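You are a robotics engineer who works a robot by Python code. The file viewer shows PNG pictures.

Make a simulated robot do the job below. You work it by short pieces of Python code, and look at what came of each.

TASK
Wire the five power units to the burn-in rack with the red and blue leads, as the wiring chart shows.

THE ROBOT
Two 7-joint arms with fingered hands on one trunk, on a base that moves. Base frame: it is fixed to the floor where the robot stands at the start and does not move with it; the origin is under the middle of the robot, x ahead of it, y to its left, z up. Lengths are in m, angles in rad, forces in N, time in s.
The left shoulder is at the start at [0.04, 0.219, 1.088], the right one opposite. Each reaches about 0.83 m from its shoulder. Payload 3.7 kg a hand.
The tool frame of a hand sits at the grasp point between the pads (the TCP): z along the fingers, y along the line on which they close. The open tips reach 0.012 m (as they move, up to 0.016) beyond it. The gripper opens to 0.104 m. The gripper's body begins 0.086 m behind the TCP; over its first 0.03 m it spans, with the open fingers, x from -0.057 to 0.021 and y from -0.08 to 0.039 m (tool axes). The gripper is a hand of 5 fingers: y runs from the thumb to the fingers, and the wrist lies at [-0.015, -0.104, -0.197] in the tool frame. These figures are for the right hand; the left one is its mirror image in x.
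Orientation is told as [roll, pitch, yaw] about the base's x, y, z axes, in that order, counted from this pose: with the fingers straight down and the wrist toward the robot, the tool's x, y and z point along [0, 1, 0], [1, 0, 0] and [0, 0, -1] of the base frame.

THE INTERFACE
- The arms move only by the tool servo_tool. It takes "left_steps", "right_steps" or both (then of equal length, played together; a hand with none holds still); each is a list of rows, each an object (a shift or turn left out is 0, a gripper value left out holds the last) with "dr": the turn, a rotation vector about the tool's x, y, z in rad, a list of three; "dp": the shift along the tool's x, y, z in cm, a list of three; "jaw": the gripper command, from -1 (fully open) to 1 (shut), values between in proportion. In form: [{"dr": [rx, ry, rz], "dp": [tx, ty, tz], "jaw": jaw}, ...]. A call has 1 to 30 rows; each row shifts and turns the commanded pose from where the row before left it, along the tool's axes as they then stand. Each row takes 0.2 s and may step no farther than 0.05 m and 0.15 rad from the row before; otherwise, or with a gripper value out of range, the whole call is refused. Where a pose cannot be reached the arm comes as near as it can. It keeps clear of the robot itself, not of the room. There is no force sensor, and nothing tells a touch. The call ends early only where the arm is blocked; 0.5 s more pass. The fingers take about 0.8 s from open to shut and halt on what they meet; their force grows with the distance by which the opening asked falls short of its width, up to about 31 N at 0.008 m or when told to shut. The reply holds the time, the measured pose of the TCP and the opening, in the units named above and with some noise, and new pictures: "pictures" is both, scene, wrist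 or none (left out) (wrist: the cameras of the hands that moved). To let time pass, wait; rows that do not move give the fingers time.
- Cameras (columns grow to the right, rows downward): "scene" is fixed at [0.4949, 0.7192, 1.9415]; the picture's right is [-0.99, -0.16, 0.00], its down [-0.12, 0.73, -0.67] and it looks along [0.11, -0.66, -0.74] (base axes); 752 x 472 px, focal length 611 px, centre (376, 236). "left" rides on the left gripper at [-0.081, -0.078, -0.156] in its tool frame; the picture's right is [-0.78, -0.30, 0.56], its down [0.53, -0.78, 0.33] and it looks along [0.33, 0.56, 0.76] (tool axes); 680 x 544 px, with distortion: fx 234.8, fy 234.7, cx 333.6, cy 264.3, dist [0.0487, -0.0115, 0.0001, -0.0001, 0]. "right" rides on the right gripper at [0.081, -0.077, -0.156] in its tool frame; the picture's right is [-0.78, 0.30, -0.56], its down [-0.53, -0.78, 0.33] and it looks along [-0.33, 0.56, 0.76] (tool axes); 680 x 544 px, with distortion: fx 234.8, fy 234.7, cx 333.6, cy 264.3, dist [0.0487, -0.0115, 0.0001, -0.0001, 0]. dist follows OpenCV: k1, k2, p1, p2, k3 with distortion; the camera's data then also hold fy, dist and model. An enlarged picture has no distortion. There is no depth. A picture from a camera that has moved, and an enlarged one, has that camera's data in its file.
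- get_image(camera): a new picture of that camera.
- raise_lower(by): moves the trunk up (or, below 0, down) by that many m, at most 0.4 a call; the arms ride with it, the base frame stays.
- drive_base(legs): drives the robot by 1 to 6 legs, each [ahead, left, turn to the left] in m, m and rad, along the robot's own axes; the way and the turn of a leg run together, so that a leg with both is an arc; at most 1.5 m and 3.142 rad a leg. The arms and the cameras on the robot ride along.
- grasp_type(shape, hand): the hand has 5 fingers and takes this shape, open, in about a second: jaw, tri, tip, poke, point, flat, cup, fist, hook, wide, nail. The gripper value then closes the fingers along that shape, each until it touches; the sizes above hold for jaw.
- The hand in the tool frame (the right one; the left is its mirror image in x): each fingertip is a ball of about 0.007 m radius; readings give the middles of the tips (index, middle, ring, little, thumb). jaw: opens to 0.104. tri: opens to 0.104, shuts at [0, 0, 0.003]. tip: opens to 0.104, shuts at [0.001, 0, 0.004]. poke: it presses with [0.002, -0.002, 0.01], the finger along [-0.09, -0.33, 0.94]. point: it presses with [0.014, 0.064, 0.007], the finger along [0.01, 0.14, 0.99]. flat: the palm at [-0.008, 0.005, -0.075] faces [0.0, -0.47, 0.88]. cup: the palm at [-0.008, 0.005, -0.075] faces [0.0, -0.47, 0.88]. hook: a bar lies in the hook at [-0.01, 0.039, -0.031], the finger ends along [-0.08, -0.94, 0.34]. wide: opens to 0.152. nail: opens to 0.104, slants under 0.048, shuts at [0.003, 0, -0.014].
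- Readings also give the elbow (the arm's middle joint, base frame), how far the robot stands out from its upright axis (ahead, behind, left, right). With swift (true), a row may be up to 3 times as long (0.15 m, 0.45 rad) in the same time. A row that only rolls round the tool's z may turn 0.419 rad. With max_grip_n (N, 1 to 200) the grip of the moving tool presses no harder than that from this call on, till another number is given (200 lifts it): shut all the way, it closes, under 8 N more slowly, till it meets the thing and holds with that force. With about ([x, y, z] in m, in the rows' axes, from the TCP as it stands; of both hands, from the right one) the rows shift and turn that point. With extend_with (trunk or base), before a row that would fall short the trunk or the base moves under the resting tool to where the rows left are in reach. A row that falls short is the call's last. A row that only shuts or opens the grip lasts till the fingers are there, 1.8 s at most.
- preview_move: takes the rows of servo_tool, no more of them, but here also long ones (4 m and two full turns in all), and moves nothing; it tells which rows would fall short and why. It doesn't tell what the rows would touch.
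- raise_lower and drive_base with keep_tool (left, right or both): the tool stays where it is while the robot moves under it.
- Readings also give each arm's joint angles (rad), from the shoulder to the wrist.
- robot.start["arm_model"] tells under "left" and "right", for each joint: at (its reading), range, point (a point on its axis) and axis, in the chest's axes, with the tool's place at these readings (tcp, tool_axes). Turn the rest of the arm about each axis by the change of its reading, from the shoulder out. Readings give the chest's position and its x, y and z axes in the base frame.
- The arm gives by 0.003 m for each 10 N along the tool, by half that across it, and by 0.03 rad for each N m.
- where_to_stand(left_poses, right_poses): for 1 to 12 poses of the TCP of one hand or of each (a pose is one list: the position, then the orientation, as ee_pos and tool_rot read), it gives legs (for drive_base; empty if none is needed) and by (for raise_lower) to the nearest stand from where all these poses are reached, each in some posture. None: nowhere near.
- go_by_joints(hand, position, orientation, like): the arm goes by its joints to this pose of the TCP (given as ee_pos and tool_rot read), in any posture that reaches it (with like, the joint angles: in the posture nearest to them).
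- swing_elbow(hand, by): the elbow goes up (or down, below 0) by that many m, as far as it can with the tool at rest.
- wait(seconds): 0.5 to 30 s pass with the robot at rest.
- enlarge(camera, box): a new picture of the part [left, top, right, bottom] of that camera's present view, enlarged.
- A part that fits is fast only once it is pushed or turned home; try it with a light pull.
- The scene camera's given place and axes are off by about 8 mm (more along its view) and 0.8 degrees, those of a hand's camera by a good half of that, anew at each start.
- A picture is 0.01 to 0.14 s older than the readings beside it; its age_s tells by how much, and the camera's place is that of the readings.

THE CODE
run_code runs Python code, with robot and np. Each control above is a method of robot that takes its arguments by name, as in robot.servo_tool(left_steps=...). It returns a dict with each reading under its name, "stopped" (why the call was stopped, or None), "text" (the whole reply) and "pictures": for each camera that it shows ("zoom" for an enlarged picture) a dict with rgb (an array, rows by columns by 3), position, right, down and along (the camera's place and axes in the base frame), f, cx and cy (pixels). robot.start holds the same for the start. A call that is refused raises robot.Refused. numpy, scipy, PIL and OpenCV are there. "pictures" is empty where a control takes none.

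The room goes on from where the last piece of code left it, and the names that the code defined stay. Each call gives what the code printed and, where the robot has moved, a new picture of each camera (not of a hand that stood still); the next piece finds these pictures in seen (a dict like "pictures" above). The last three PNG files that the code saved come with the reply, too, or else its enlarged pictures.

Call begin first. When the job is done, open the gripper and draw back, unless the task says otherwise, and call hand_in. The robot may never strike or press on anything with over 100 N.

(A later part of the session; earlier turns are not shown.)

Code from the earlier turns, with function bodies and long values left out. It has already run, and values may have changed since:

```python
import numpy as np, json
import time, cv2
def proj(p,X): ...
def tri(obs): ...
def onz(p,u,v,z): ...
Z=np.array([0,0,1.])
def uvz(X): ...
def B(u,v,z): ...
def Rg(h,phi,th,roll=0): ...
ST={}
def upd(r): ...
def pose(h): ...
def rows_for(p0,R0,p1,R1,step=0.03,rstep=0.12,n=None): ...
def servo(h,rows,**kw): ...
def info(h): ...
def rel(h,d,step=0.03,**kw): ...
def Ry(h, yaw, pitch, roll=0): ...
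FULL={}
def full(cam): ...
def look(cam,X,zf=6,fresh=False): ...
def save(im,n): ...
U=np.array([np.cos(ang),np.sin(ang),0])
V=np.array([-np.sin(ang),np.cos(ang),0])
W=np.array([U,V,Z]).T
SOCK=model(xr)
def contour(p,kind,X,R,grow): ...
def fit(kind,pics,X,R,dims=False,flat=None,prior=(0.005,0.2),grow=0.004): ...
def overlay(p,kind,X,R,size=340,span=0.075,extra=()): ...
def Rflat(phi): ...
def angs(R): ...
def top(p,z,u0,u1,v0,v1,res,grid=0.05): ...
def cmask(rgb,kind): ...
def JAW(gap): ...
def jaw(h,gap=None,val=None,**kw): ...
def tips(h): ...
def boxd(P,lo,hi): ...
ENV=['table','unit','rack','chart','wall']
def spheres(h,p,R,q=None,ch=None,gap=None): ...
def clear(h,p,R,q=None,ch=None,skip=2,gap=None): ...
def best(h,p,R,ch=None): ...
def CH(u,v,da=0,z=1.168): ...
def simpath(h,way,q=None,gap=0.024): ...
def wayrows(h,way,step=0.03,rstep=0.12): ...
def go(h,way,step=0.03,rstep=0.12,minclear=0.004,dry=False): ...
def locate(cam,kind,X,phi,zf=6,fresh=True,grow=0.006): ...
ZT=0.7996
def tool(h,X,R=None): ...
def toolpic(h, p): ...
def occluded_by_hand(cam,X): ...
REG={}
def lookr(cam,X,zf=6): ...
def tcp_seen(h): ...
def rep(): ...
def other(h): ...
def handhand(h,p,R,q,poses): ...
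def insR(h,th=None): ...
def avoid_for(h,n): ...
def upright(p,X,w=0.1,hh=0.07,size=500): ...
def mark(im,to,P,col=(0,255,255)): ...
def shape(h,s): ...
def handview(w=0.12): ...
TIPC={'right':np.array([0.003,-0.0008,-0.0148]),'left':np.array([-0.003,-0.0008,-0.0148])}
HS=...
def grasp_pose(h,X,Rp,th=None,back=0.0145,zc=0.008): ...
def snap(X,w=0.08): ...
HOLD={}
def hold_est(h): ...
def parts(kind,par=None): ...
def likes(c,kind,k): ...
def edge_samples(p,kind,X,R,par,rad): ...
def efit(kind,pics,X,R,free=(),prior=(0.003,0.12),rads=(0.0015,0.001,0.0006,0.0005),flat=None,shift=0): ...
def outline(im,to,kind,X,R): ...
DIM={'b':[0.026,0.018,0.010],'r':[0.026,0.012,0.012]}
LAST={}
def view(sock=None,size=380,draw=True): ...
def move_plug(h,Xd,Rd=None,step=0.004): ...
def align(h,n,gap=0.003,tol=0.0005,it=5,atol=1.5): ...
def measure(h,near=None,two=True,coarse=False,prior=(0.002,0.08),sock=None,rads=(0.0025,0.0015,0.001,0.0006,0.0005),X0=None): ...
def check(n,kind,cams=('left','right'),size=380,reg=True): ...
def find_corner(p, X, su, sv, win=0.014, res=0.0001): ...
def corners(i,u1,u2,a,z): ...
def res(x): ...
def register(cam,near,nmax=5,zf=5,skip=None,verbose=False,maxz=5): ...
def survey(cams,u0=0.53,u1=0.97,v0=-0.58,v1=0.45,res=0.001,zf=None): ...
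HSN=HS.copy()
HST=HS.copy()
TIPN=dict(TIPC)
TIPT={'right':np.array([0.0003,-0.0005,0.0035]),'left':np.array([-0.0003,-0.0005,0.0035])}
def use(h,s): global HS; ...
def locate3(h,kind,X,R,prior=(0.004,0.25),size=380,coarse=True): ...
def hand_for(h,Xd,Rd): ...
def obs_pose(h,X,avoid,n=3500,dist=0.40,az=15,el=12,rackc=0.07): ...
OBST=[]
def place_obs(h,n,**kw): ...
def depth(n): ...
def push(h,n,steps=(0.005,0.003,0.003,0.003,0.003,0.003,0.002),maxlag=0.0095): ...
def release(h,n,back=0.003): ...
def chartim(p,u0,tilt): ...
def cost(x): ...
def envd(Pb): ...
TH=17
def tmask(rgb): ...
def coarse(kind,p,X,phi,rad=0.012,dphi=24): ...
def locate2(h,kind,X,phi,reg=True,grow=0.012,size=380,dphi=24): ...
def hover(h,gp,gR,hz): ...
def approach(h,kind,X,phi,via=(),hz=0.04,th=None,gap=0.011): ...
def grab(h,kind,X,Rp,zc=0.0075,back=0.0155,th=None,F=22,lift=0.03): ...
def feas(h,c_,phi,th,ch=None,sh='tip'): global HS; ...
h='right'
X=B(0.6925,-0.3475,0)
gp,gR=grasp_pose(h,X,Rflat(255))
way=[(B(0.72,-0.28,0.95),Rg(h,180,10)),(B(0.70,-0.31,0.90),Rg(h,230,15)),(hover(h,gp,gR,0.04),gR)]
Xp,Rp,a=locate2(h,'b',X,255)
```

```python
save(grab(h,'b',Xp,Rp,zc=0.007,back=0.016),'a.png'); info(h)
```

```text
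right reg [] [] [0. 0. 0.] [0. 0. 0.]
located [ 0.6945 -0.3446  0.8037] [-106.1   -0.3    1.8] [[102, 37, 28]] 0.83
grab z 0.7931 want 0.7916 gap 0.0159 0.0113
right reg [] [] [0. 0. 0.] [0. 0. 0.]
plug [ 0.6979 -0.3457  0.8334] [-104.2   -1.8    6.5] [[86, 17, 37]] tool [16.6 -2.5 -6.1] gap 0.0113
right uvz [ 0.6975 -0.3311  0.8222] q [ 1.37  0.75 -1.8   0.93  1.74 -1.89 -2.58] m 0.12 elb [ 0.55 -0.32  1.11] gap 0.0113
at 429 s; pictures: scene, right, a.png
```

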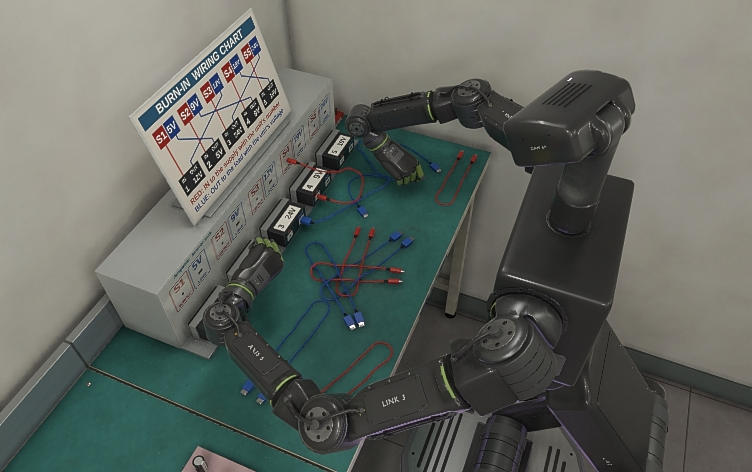

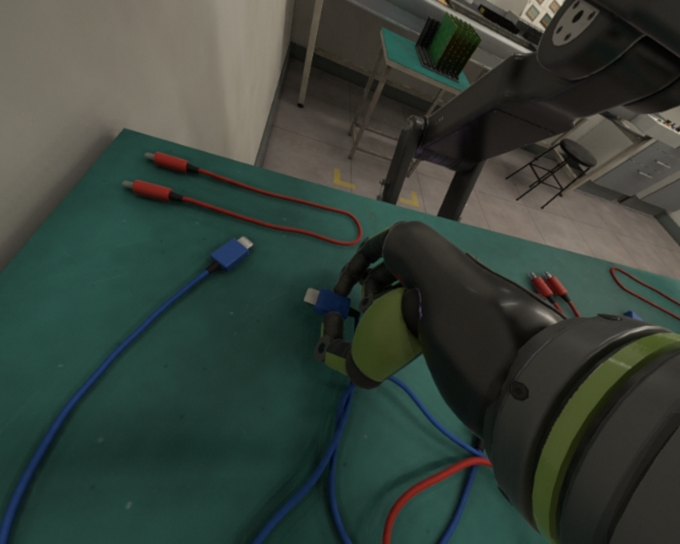

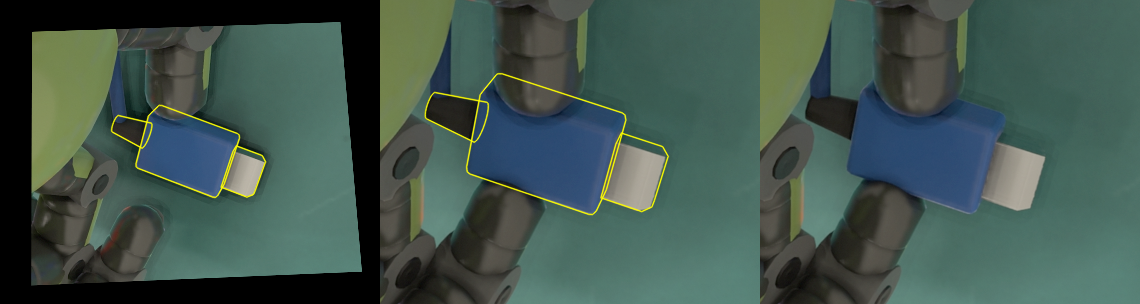

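```python
def add_obst(n):
    if n[0] in 'SL': OBST.extend([SOCK[n]-0.015*U,SOCK[n]-0.035*U,SOCK[n]-0.055*U-0.02*Z,SOCK[n]-0.08*U-0.05*Z])
add_obst('S4'); n='O5'
way=[hand_for(h,B(0.70,-0.33,0.90),Rflat(245)),hand_for(h,B(0.70,-0.31,0.92),Rflat(180)),hand_for(h,B(0.72,-0.31,0.92),Rflat(90)),hand_for(h,B(0.78,-0.36,0.90),Rflat(10))]
print(simpath(h,way))
for w in way: go(h,[w],step=0.02)
place_obs(h,n,az=17,el=17)
go(h,[hand_for(h,SOCK[n]-0.06*U+0.02*Z,Rflat(0)),hand_for(h,SOCK[n]-0.035*U,Rflat(0))],step=0.015)
measure(h,SOCK[n],sock=n,coarse=True); save(np.hstack([view(n),view(n,draw=False)]),'a.png')
```

```text
((0.048, 12, 'wall'), np.float64(0.03), np.float64(0.0002), array([ 1.938 ,  1.0793, -2.4353,  1.8207,  0.7704, -1.2987,  2.5493]))
right uvz [ 0.7026 -0.3156  0.8903] q [ 1.57  0.64 -2.13  0.74  2.12 -2.01 -2.54] m -0.01 elb [ 0.57 -0.29  1.16] gap 0.0113
right uvz [ 0.713  -0.3076  0.9097] q [ 1.55  0.91 -1.97  0.74  2.57 -1.74 -1.69] m 0.27 elb [ 0.51 -0.36  1.16] gap 0.0111
right uvz [ 0.7242 -0.3248  0.9087] q [ 1.53  1.59 -1.83  1.79  1.7  -0.47  0.2 ] m 0.73 elb [ 0.32 -0.44  1.17] gap 0.0111
right uvz [ 0.7641 -0.3642  0.8899] q [ 1.51  1.2  -1.87  1.83  0.64 -1.45  2.39] m 0.56 elb [ 0.44 -0.4   1.16] gap 0.0112
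observer [0.7569 0.0137 0.9485] az 19 1.06
left uvz [ 0.8693 -0.1242  0.9778] q [ 1.1  -0.1  -1.12  0.72 -0.56  0.65  0.8 ] m 0.30 elb [0.58 0.27 1.04] gap 0.0135
right uvz [ 0.8417 -0.3844  0.8161] q [ 1.36  0.86 -1.86  1.26  0.72 -1.33  2.44] m 0.56 elb [ 0.52 -0.35  1.12] gap 0.011
tip-sock [-24.4  -2.3  -1.8] [-0.7  1.6 -4.1] [[71, 38, 35], [16, 26, 26]] tool [16.5 -2.2 -5.8] gap 0.011
at 444 s; pictures: scene, right, left, a.png
```

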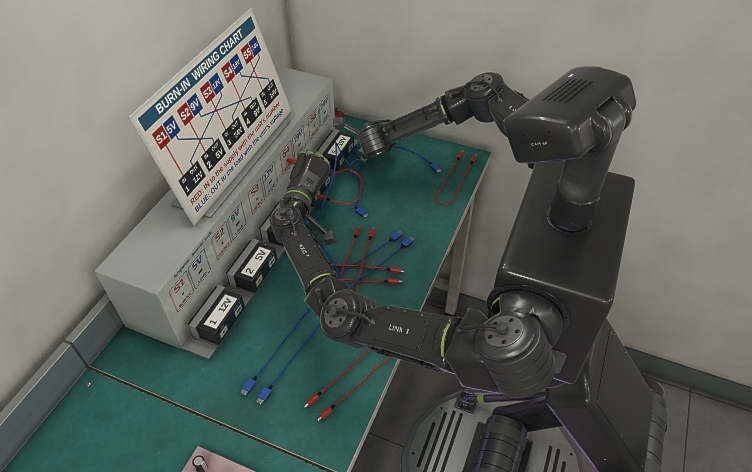

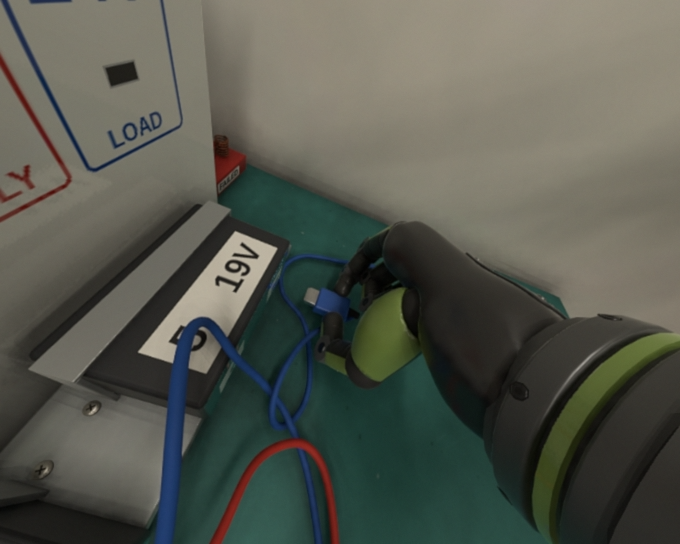

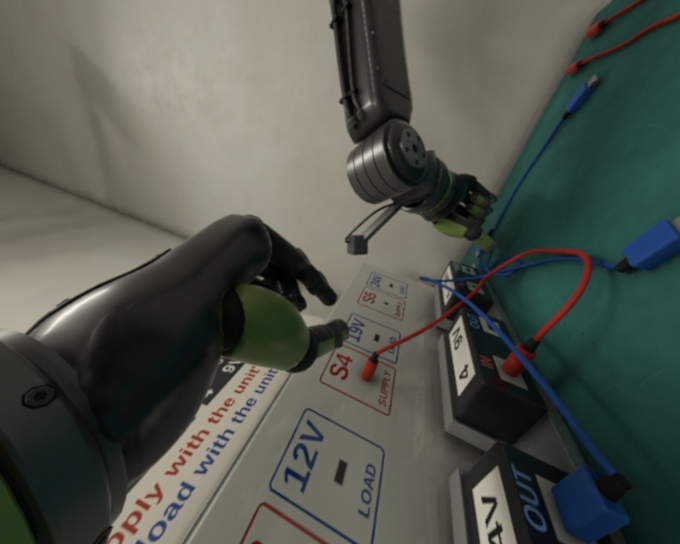

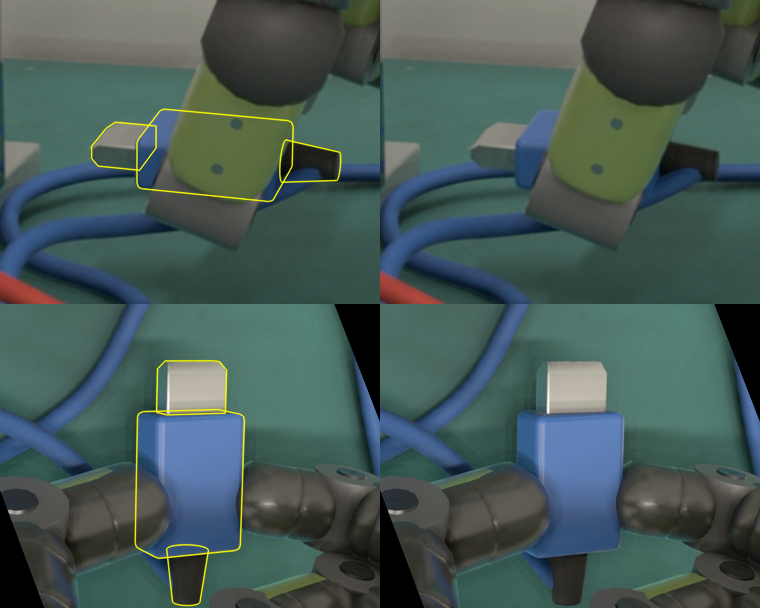

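```python
def insert(h,n):
    align(h,n,gap=0.010,it=1); ok=align(h,n); ims=[view(n)]
    if ok: ok=push(h,n); ims+=[view(n)]
    ims.append(view(n,draw=False)); save(np.hstack(ims),'a.png'); print('inserted',ok)
    if ok: save(release(h,n),'b.png'); add_obst(n)
    return ok
insert(h,n)
```

```text
tip-sock [-10.1  -0.5  -0.6] [-0.2 -0.1  0.2] [[62, 41, 33], [5, 32, 25]] tool [16.4 -2.1 -5.5] gap 0.011
tip-sock [-2.4 -0.2  0.6] [-0.1  0.1  1.8] [[65, 16, 21], [20, 13, 36]] tool [16.6 -2.2 -5.6] gap 0.011
tip-sock [-2.4  0.1  0.1] [-0.1  0.1 -0.9] [[71, 15, 32], [20, 12, 35]] tool [16.5 -2.2 -5.7] gap 0.011
tip-sock [ 1.  -0.3  0.3] [ 0.6  1.6 -1.1] [[73, 10, 31], [18, 7, 35]] tool [16.5 -2.4 -6.4] gap 0.011
tip-sock [2.8 0.6 0.1] [ 0.2 -0.5 -0.7] [[67, 8, 34], [18, 6, 34]] tool [15.3 -2.4 -6.1] gap 0.0103
tip-sock [3.5 0.5 0.6] [ 4.6 -0.4  1.1] [[65, 5, 17], [12, 12, 33]] tool [14.8 -3.  -6.5] gap 0.0096
tip-sock [4.3 0.4 0.4] [ 4.2 -0.6  0.3] [[67, 15, 19], [11, 5, 30]] tool [13.7 -2.8 -6.5] gap 0.0096
tip-sock [5.1 0.4 0.5] [5.2 0.6 0.5] [[65, 2, 16], [11, 3, 29]] tool [13.6 -3.  -6.8] gap 0.0096
tip-sock [8.7 0.7 0.6] [5.3 0.9 0.1] [[51, 0, 14], [12, 0, 35]] tool [13.4 -3.  -7.1] gap 0.0095
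tip-sock [8.8 0.8 0.8] [5.  1.  0.8] [[49, 0, 13], [8, 0, 33]] tool [13.1 -3.  -7.3] gap 0.0096
JAM; lag 10.7
inserted False
at 452 s; pictures: scene, right, a.png
```

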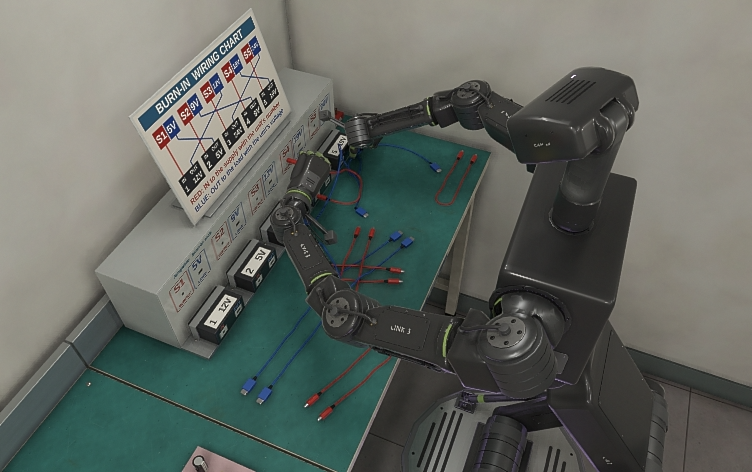

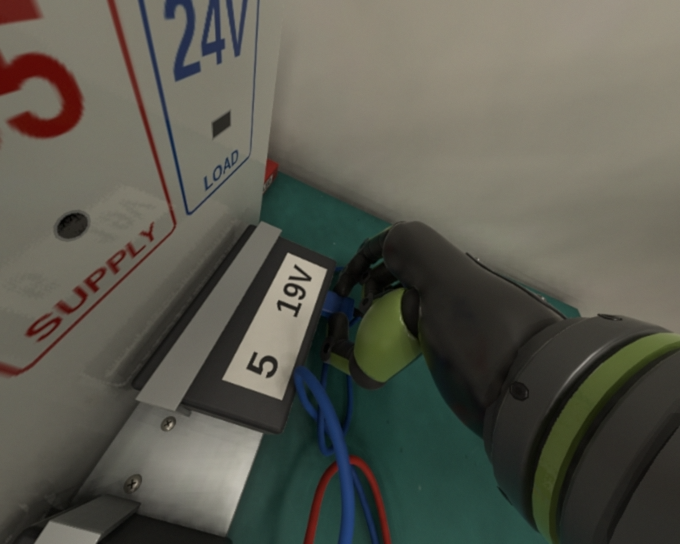

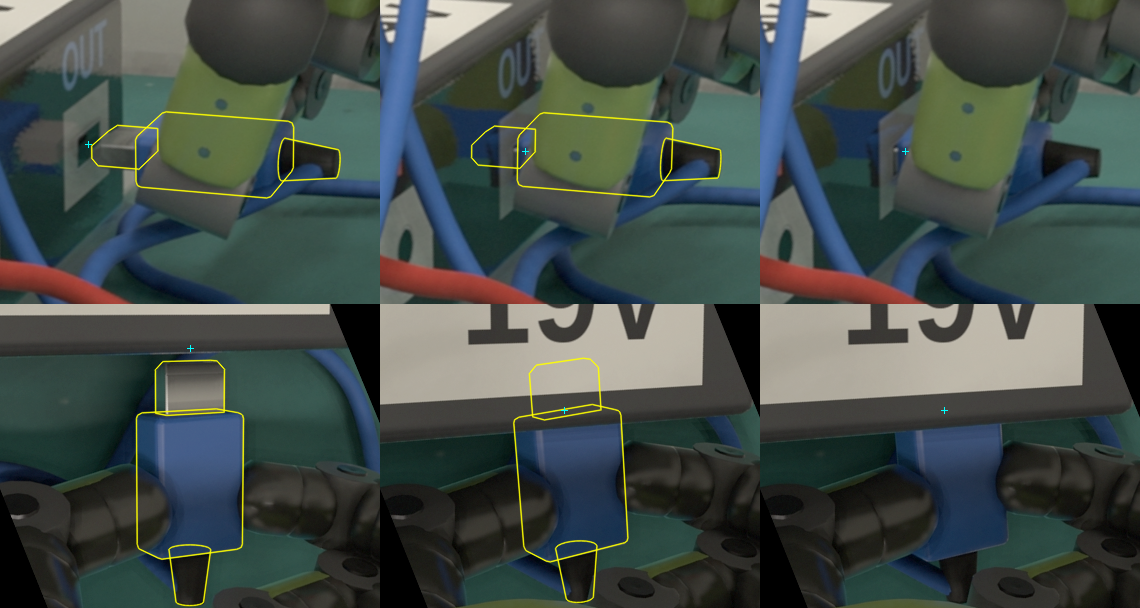

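```python
def steer(n):
    X,R=LAST['X'],LAST['R']; e=uvz(X-0.015*R[:,0]-SOCK[n]); return np.clip(-1.3*np.array([0,e[1],e[2]]),-0.002,0.002)
def push(h,n,steps=(0.005,0.003,0.003,0.003,0.003,0.003,0.002,0.001),maxlag=0.011):
    d0=depth(n); cmd=0; t0=HOLD[h][1].copy()
    for s in steps:
        rel(h,np.array([s,0,0])+(steer(n) if depth(n)>0.002 else 0),step=0.002); cmd+=s; measure(h,SOCK[n],sock=n); d=depth(n); lag=cmd-(d-d0); a=angs(LAST['R'])
        if d>0.0084:
            for k in range(3):
                rel(h,np.array([0.0012,0,0])+steer(n),step=0.002); measure(h,SOCK[n],sock=n)
                if depth(n)>0.0091: break
            print('home; lag',round(lag*1000,1)); return depth(n)>0.0089
        if lag>maxlag or (d<0.002 and lag>0.005) or np.abs(a[:2]).max()>10 or np.linalg.norm(HOLD[h][1]-t0)>0.006:
            print('JAM; lag',round(lag*1000,1)); return False
    return False
for k in range(3):
    rel(h,steer(n),step=0.002); measure(h,SOCK[n],sock=n)
    if depth(n)>0.0092 and abs(angs(LAST['R'])[0])<2: break
if depth(n)>0.009: save(release(h,n),'a.png')
```

```text
tip-sock [8.9 0.8 0.8] [4.9 1.2 0.8] [[53, 0, 13], [10, 0, 34]] tool [13.1 -2.9 -7.3] gap 0.0096
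tip-sock [8.9 0.7 0.8] [4.5 1.4 0.6] [[52, 0, 15], [13, 0, 33]] tool [13.1 -2.8 -7.4] gap 0.0096
tip-sock [9.2 0.8 1.1] [2.7 2.2 1.3] [[55, 1, 15], [14, 0, 31]] tool [13.4 -2.3 -7.7] gap 0.0096
check O5 front-face [-0.1  0.2  0.1] [ 0.3  0.  -0.6] [[96, 2, 32], [123, 1, 40]]
at 457 s; pictures: scene, right, a.png
```

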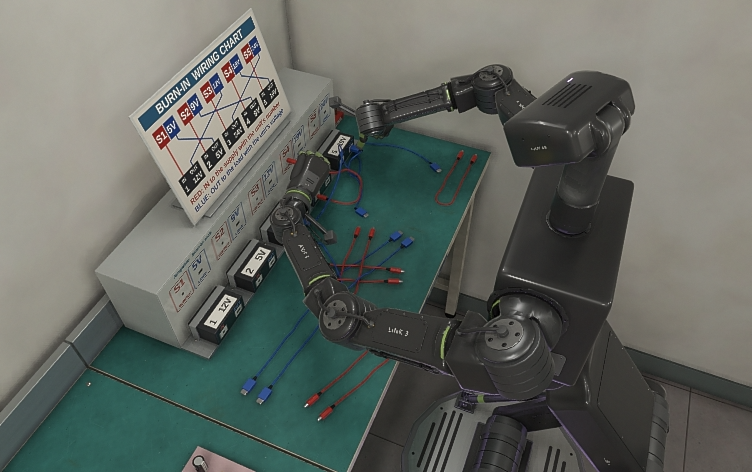

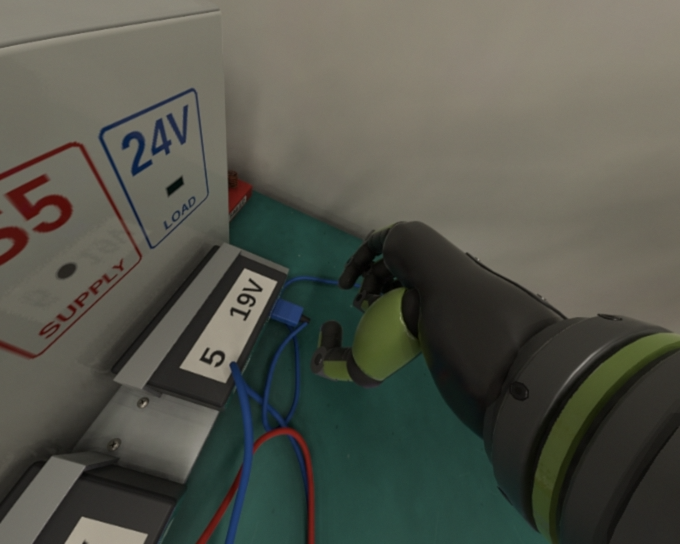

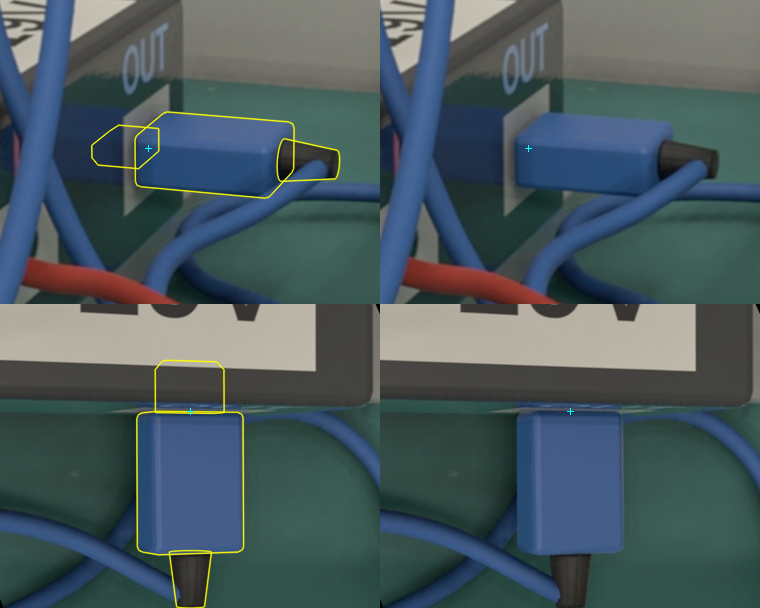

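```python
go(h,[(B(0.76,-0.38,0.92),Rg(h,10,17)),(B(0.70,-0.38,0.96),Ry(h,0,25))])
pL=pose('left'); go('left',[(pL[0]-0.06*U+0.1*V+0.03*Z,pL[1])])
full('right'); a,_=upright(look('right',B(.85,-.27,.85),2),B(.85,-.27,.85),0.42,0.3,900); save(a,'a.png')
```

```text
right uvz [ 0.6977 -0.3806  0.9608] q [ 1.28  1.85 -1.57  2.03  0.82 -0.28  0.76] m 0.48 elb [ 0.24 -0.43  1.18] gap 0.0301
left uvz [ 0.8094 -0.0245  1.0078] q [ 1.09  0.37 -1.23  1.42 -0.57  0.42  1.04] m 0.77 elb [0.57 0.42 1.03] gap 0.0135
at 463 s; pictures: scene, right, left, a.png
```

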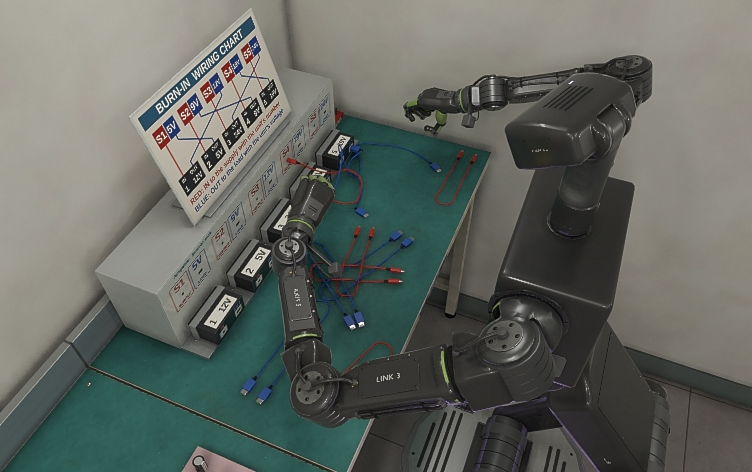

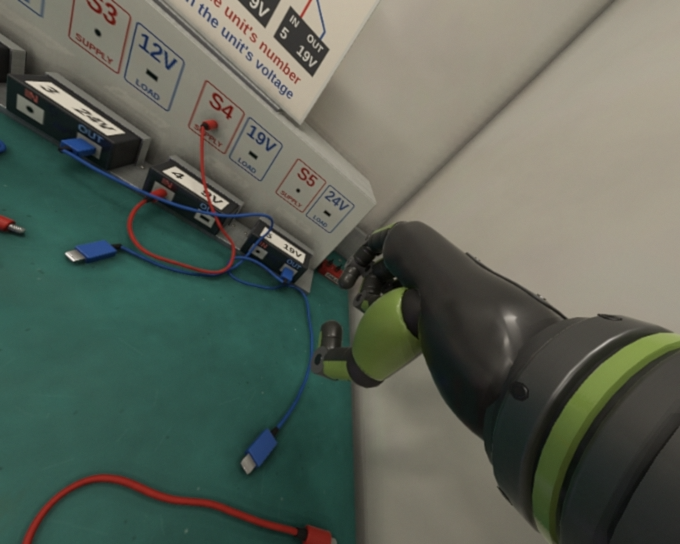

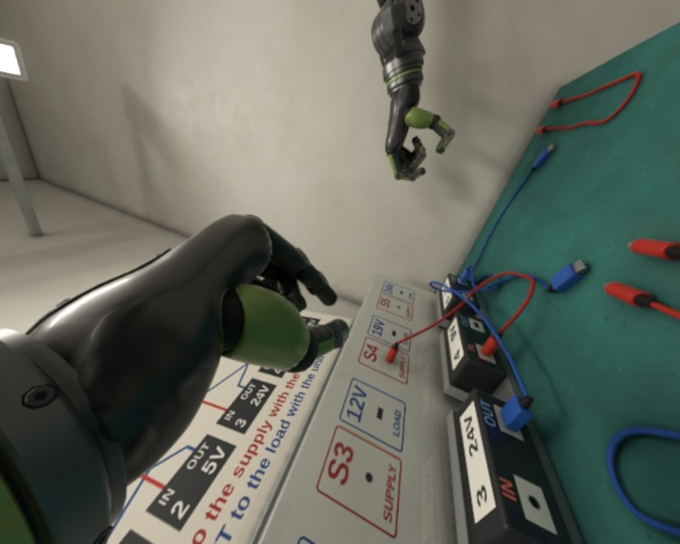

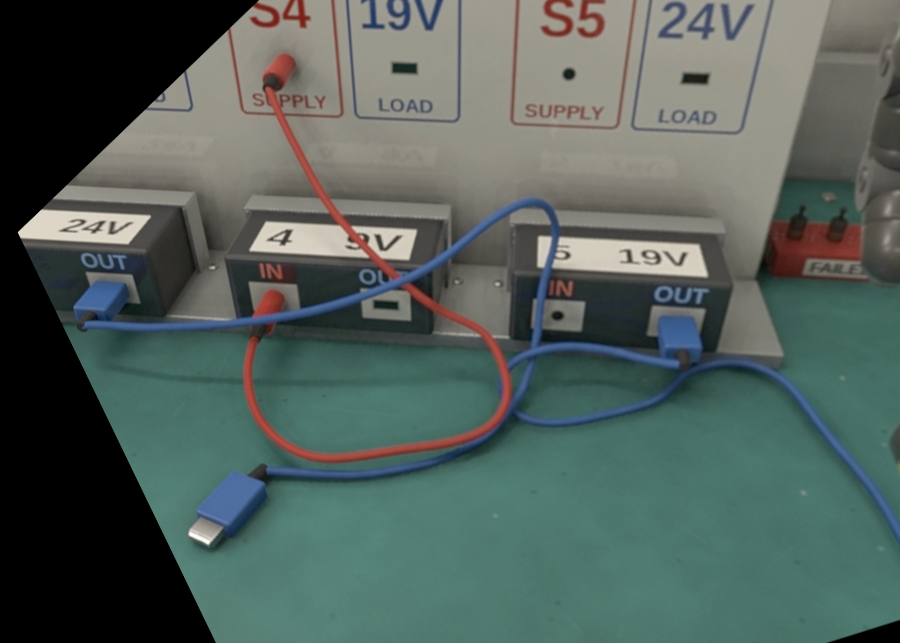

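```python
register('left',SOCK['O4']); register('right',SOCK['I5'])
def curve_tri(p1,px1,p2,pts2):
    # point px1 of picture p1 on the cord that runs through pts2 in picture p2
    P=np.array(pts2,float); t=np.linspace(0,len(P)-1,40*len(P)); Q=np.stack([np.interp(t,np.arange(len(P)),P[:,k]) for k in(0,1)],1)
    r=[tri([(p1,*px1),(p2,*q)]) for q in Q]; X,e=min(r,key=lambda x:x[1][0]); return X,e[0]
X,e=tri([(FULL['right'],270,217),(FULL['left'],431,286)]); print(uvz(X),e)
za=lookr('right',X-0.03*Z,4); zb=lookr('left',X-0.03*Z,5)
for z in (za,zb):
    im=z['rgb'].copy(); uv=proj(z,X)[0]; cv2.drawMarker(im,(int(uv[0]),int(uv[1])),(0,255,255),cv2.MARKER_CROSS,11,1); z['show']=im
save(np.hstack([za['show'],zb['show']]),'a.png')
```

```text
[ 0.889  -0.3045  0.8948] [0.001, 0.001]
at 463 s; pictures: a.png
```

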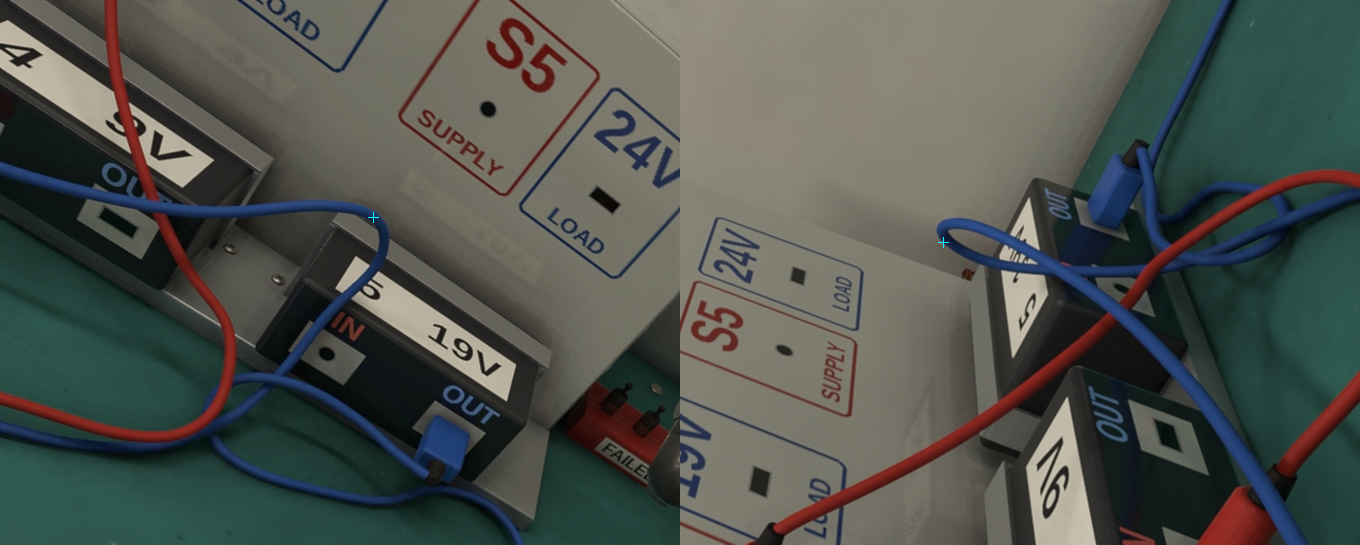

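```python
use(h,'tip'); jaw(h,0.035); R=Rg(h,90,0); c_=B(0.887,-0.300,0.887)
go(h,[(B(0.80,-0.30,0.95)-R@TIPC[h],R),(c_+0.05*Z-R@TIPC[h],R),(c_-R@TIPC[h],R)],step=0.015)
jaw(h,val=1.0,max_grip_n=4); print(ST['right_finger_gap'])
register('left',SOCK['O4']); a,_=upright(lookr('left',c_),c_,0.12,0.1,420)
go(h,[(B(0.80,-0.30,0.875)-R@TIPC[h],R),(B(0.71,-0.29,0.825)-R@TIPC[h],R)],step=0.012)
jaw(h,0.035); rel(h,[0,0,0.08],step=0.015)
go(h,[(B(0.70,-0.38,0.96),Ry(h,0,25))])
full('right'); b,_=upright(look('right',B(.83,-.27,.83),1.8),B(.83,-.27,.83),0.42,0.33,800); save(a,'a.png'); save(b,'b.png')
```

```text
right uvz [ 0.8886 -0.301   0.8916] q [ 1.33  0.98 -1.43  1.23  1.24 -0.84  0.36] m 1.14 elb [ 0.49 -0.37  1.12] gap 0.0345
0.0
right uvz [ 0.7106 -0.2881  0.8293] q [ 1.07  1.42 -1.5   1.93  0.82 -0.7   0.87] m 0.58 elb [ 0.36 -0.43  1.14] gap 0.0
right uvz [ 0.7007 -0.3798  0.9586] q [ 1.21  1.84 -1.53  2.02  0.72 -0.25  0.89] m 0.49 elb [ 0.24 -0.43  1.19] gap 0.0365
at 480 s; pictures: scene, right, a.png, b.png
```

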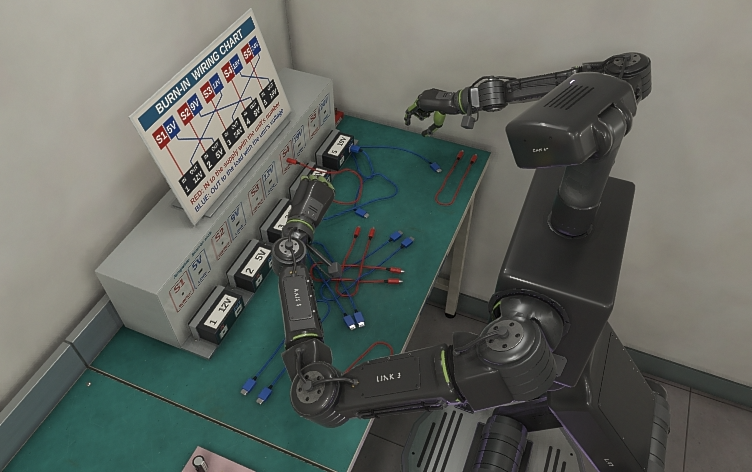

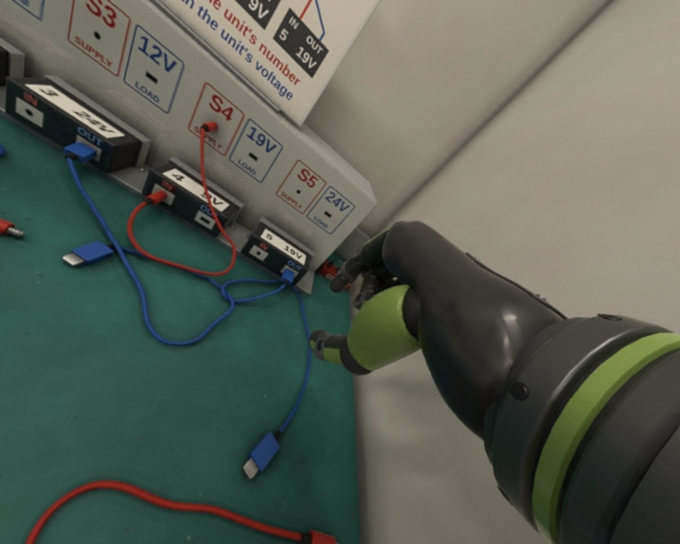

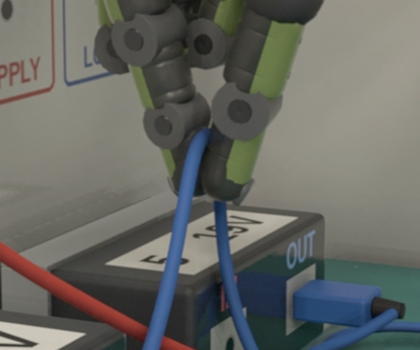

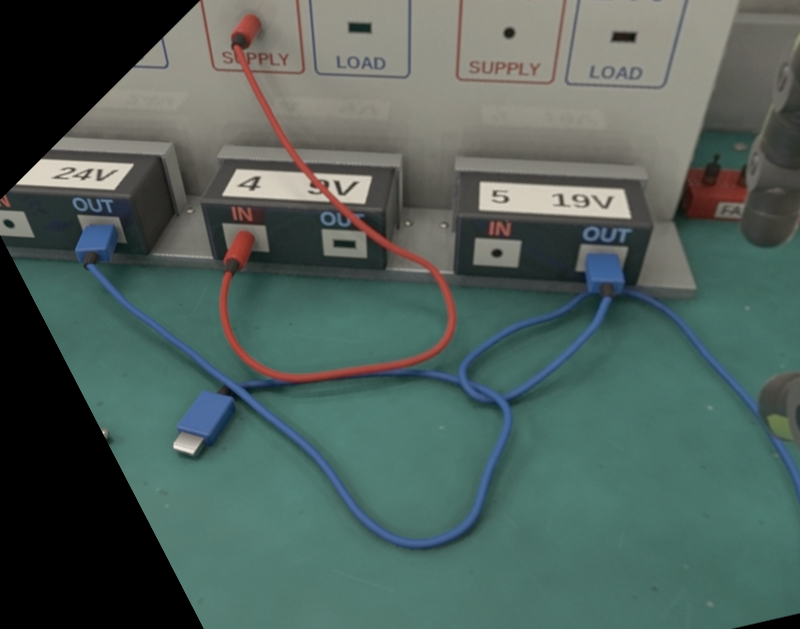

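```python
go(h,[(B(0.62,-0.40,0.96),Ry(h,0,-5))])
a=survey(['right'],0.5,0.80,-0.60,-0.1,0.0006); b=survey(['scene'],0.5,0.80,-0.60,-0.1,0.0006,zf=4); save(np.vstack([a[:],b]),'a.png')
```

```text
right uvz [ 0.6204 -0.3988  0.9585] q [ 0.93  1.89 -1.11  1.98  1.58 -0.8   0.18] m 0.54 elb [ 0.24 -0.43  1.23] gap 0.0365
at 482 s; pictures: scene, right, a.png
```

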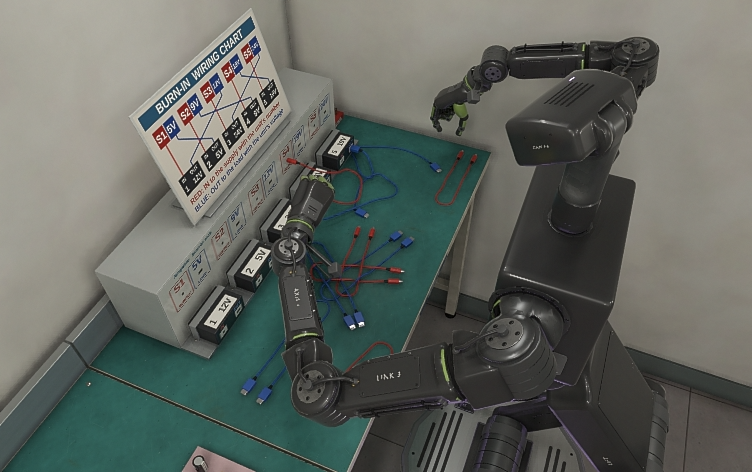

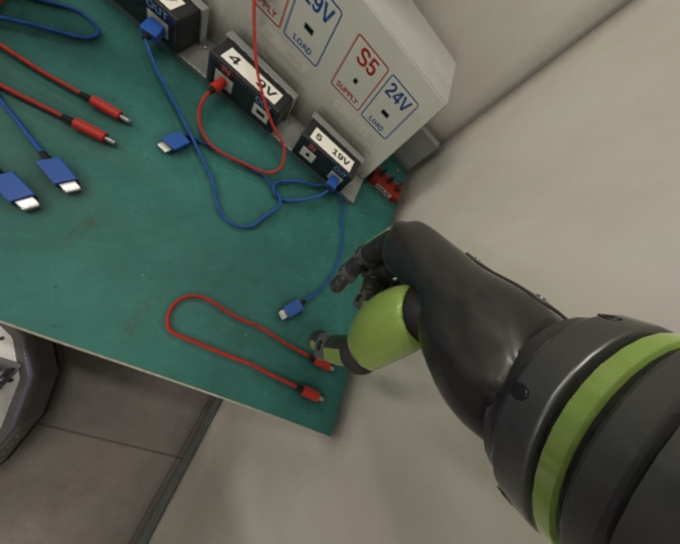

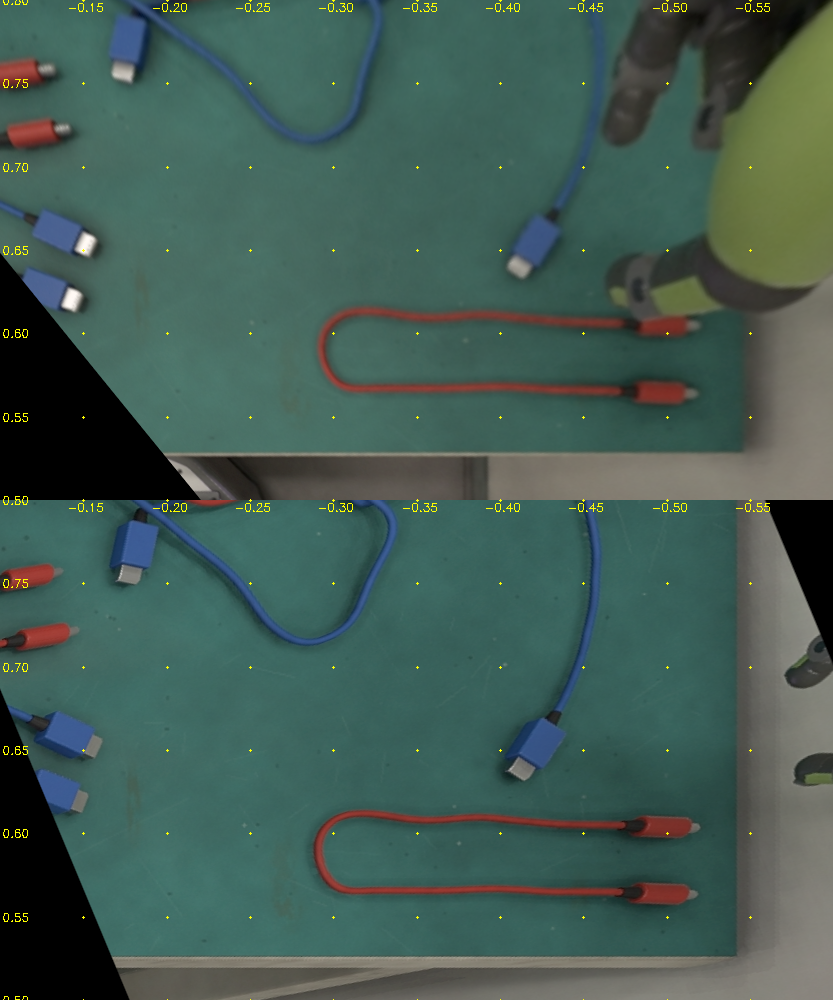

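```python
def envd(Pb):
    P=Pb@W; cs=np.array([np.cos(.26),0,-np.sin(.26)]); cu=np.array([np.sin(.26),0,np.cos(.26)]); Q=P-[0.9959,0,1.01]
    Pc=np.stack([Q@cs,Q[:,1],Q@cu],1)
    return np.stack([boxd(P,[.525,-.6,.7],[1.3,2,ZT]),boxd(P,[.8896,-.41,.7],[1,.31,.857]),boxd(P,[.9646,-.44,.7],[1.2,.34,1.0]),boxd(Pc,[0,-.275,-.01],[.05,.175,.28]),P[:,1]+0.552],1)
PK={'right':np.array([0.002,-0.002,0.010]),'left':np.array([-0.002,-0.002,0.010])}
def drag(h,pts,phi=90,th=0,press=0.0005):
    if ST[h+'_shape']!='poke': shape(h,'poke')
    R=Rg(h,phi,th); P=[B(u,v,ZT-press)-R@PK[h] for u,v in pts]
    go(h,[(P[0]+0.06*Z,R),(P[0]+0.015*Z,R)],minclear=-0.005)
    register(h,B(*pts[0],ZT),nmax=4,maxz=3); ps,Rs=tcp_seen(h); print(tips(h)[0])
    rows=rows_for(ps,Rs,P[0],R,0.004)
    for a,b in zip(P[:-1],P[1:]): rows+=rows_for(a,R,b,R,0.008)
    servo(h,rows); print(uvz(pose(h)[0]-P[-1])); d=(P[-2]-P[-1]); rel(h,uvz(0.006*d/np.linalg.norm(d))+[0,0,0.002]); rel(h,[0,0,0.08],step=0.02)
drag(h,[(0.589,-0.315),(0.60,-0.28),(0.675,-0.19)])
go(h,[(B(0.66,-0.42,0.97),Ry(h,0,0))])
save(survey(['scene'],0.5,0.80,-0.60,-0.1,0.0006,zf=4),'a.png')
```

```text
right uvz [ 0.5897 -0.3167  0.8265] q [ 0.91  1.77 -1.59  2.19  0.56 -0.49  1.07] m 0.32 elb [ 0.27 -0.43  1.2 ] gap 0.0002
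[ 0.0015 -0.0002  0.0029]
[ 0.0002 -0.0015  0.0012]
right uvz [ 0.6598 -0.4186  0.9707] q [ 1.22  1.78 -1.26  1.84  1.57 -0.87  0.1 ] m 0.67 elb [ 0.26 -0.43  1.18] gap 0.0002
at 495 s; pictures: scene, right, a.png
```

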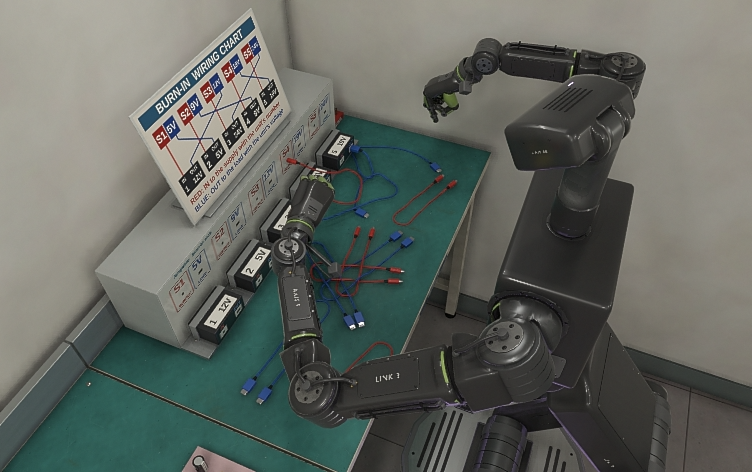

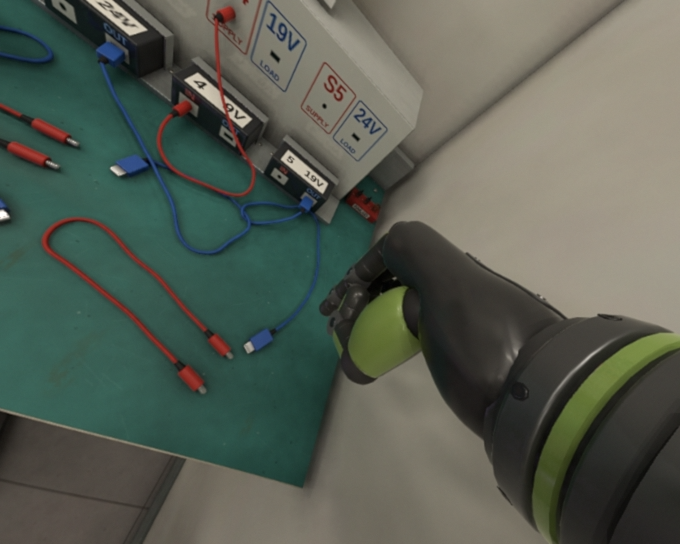

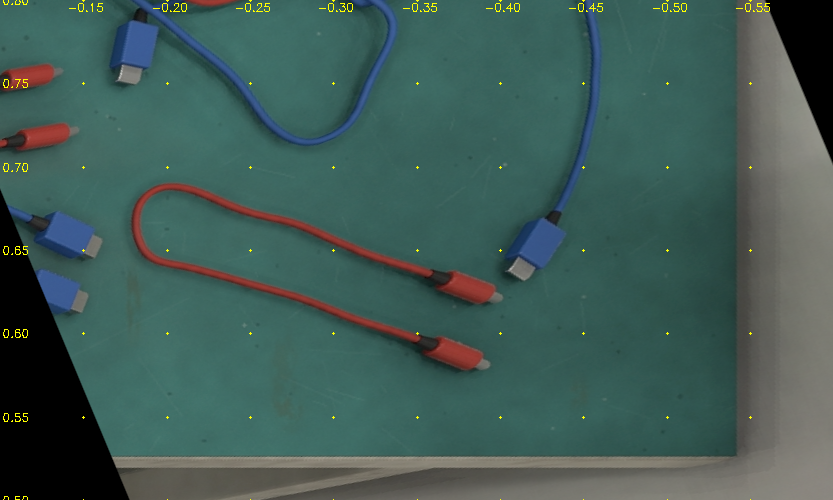

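```python
use(h,'nail'); X=B(0.6235,-0.392,0); gp,gR=grasp_pose(h,X,Rflat(250)); jaw(h,0.020)
print(feas(h,(0.629,-0.378),250,TH,sh='nail'))
way=[(B(0.66,-0.31,0.95),Rg(h,120,10)),(B(0.66,-0.30,0.93),Rg(h,180,10)),(B(0.65,-0.35,0.88),Rg(h,225,15)),(hover(h,gp,gR,0.04),gR)]
go(h,way+[(gp,gR)],dry=True)
for w in way: go(h,[w])
Xp,Rp,a=locate2(h,'r',X,250); save(a,'a.png')
```

```text
(0.2, 0.092, 'wall', array([ 1.3,  1. , -1.8,  1.1,  1.7, -1.8, -2.5]))
(0.003, 4, 'table') 0.03 0.0001 [ 1.23  0.99 -1.66  1.15  1.66 -1.85 -2.52] {'stopped': None, 'text': 'every row is in reach\nright fingertips at the last pose, as now bent (base frame): [[0.508, -0.51, 0.806], [0.535, -0.503, 0.836], [0.548, -0.49, 0.839], [0.556, -0.48, 0.842], [0.535, -0.528, 0.808]]', 'every row is in reach': '', 'right fingertips at the last pose, as now bent (base frame)': [[0.508, -0.51, 0.806], [0.535, -0.503, 0.836], [0.548, -0.49, 0.839], [0.556, -0.48, 0.842], [0.535, -0.528, 0.808]], 'pictures': {}}
right uvz [ 0.6601 -0.3107  0.9481] q [ 1.24  1.64 -1.36  1.82  1.99 -0.92 -0.44] m 0.69 elb [ 0.3  -0.44  1.18] gap 0.0196
right uvz [ 0.6625 -0.2987  0.9316] q [ 1.25  1.27 -1.29  1.38  2.14 -1.6  -1.4 ] m 0.41 elb [ 0.41 -0.41  1.14] gap 0.0196
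right uvz [ 0.649  -0.3507  0.8796] q [ 1.32  1.04 -1.48  1.12  1.88 -1.99 -2.13] m 0.02 elb [ 0.48 -0.38  1.12] gap 0.0196
right uvz [ 0.642  -0.3959  0.8319] q [ 1.32  1.01 -1.66  1.12  1.66 -1.94 -2.57] m 0.06 elb [ 0.49 -0.38  1.11] gap 0.0196
right reg [] [] [0. 0. 0.] [0. 0. 0.]
located [ 0.6269 -0.39    0.8097] [-109.     2.6   -0. ] [[108, 19, 25]] 0.9
at 506 s; pictures: scene, right, a.png
```

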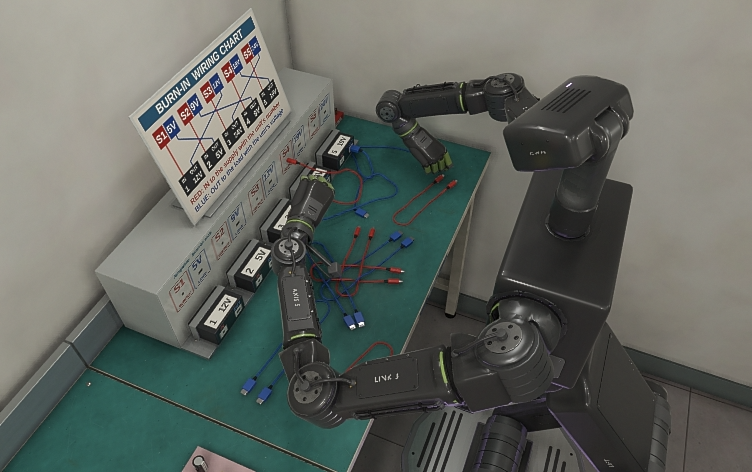

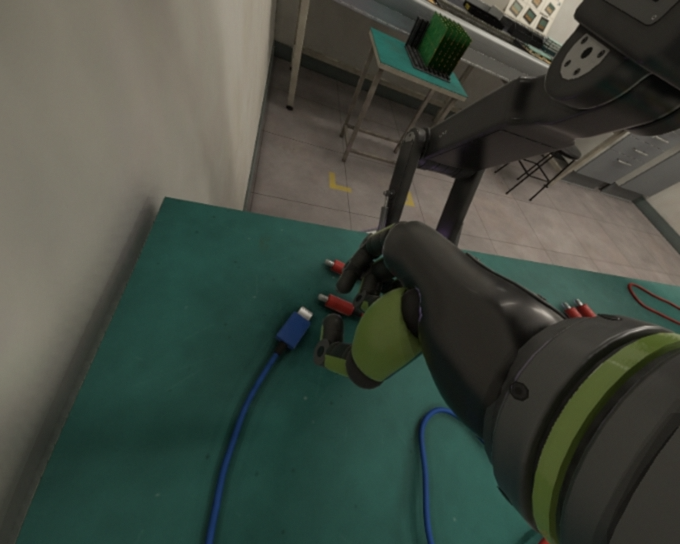

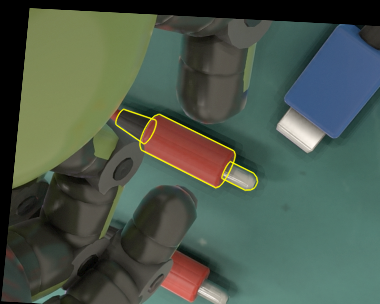

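```python
import inspect, types
_efit=efit
def locate2(h,kind,X,phi,reg=True,grow=0.012,size=380,dphi=24):
    X=X.copy(); X[2]=ZT+DIM[kind][2]/2
    if reg: register(h,X,nmax=3,maxz=3)
    else: full(h); REG[h]=np.zeros(6)
    p=lookr(h,X-0.012*Rflat(phi)[:,0]); v,X1,a1=coarse(kind,p,X,phi,grow,dphi)
    X2,R2,ql=efit(kind,[p],X1,Rflat(a1),flat=X[2],rads=(0.002,0.001,0.0006))
    a,to=upright(p,X2-0.012*R2[:,0],0.11,0.088,size); outline(a,to,kind,X2,R2)
    e=[onz(p,*proj(p,X2-d*R2[:,0])[0],X[2]) for d in (0,0.026)]; d=(e[0]-e[1])/np.linalg.norm(e[0]-e[1]); a1=np.degrees(np.arctan2(d@V,d@U))
    X3=(e[0]+e[1])/2+0.013*d; print('located',uvz(X3),round(a1,1),ql,round(v,2),'dz %.1f'%(1000*(X2[2]-X[2])),angs(R2)); return X3,Rflat(a1),a
Xp,Rp,a=locate2(h,'r',X,250)
save(grab(h,'r',Xp,Rp,zc=0.0068,back=0.016),'a.png'); info(h)
```

```text
right reg [] [] [0. 0. 0.] [0. 0. 0.]
located [ 0.6252 -0.3886  0.8056] -110.2 [[108, 20, 23]] 0.9 dz 4.1 [-109.     2.5   -0. ]
right reg [] [] [0. 0. 0.] [0. 0. 0.]
located [ 0.6273 -0.389   0.8056] -109.9 [[88, 19, 24]] 0.84 dz 1.8 [-109.7    0.6   -0. ]
grab z 0.7934 want 0.7914 gap 0.0092 0.0051
right reg [] [] [0. 0. 0.] [0. 0. 0.]
plug [ 0.627  -0.3896  0.8343] [-108.5   -1.6   -0. ] [[66, 17, 40]] tool [17.1 -2.8 -7. ] gap 0.0051
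right uvz [ 0.6275 -0.3758  0.822 ] q [ 1.25  1.03 -1.62  1.22  1.65 -1.9  -2.48] m 0.11 elb [ 0.48 -0.38  1.11] gap 0.0051
at 512 s; pictures: scene, right, a.png
```

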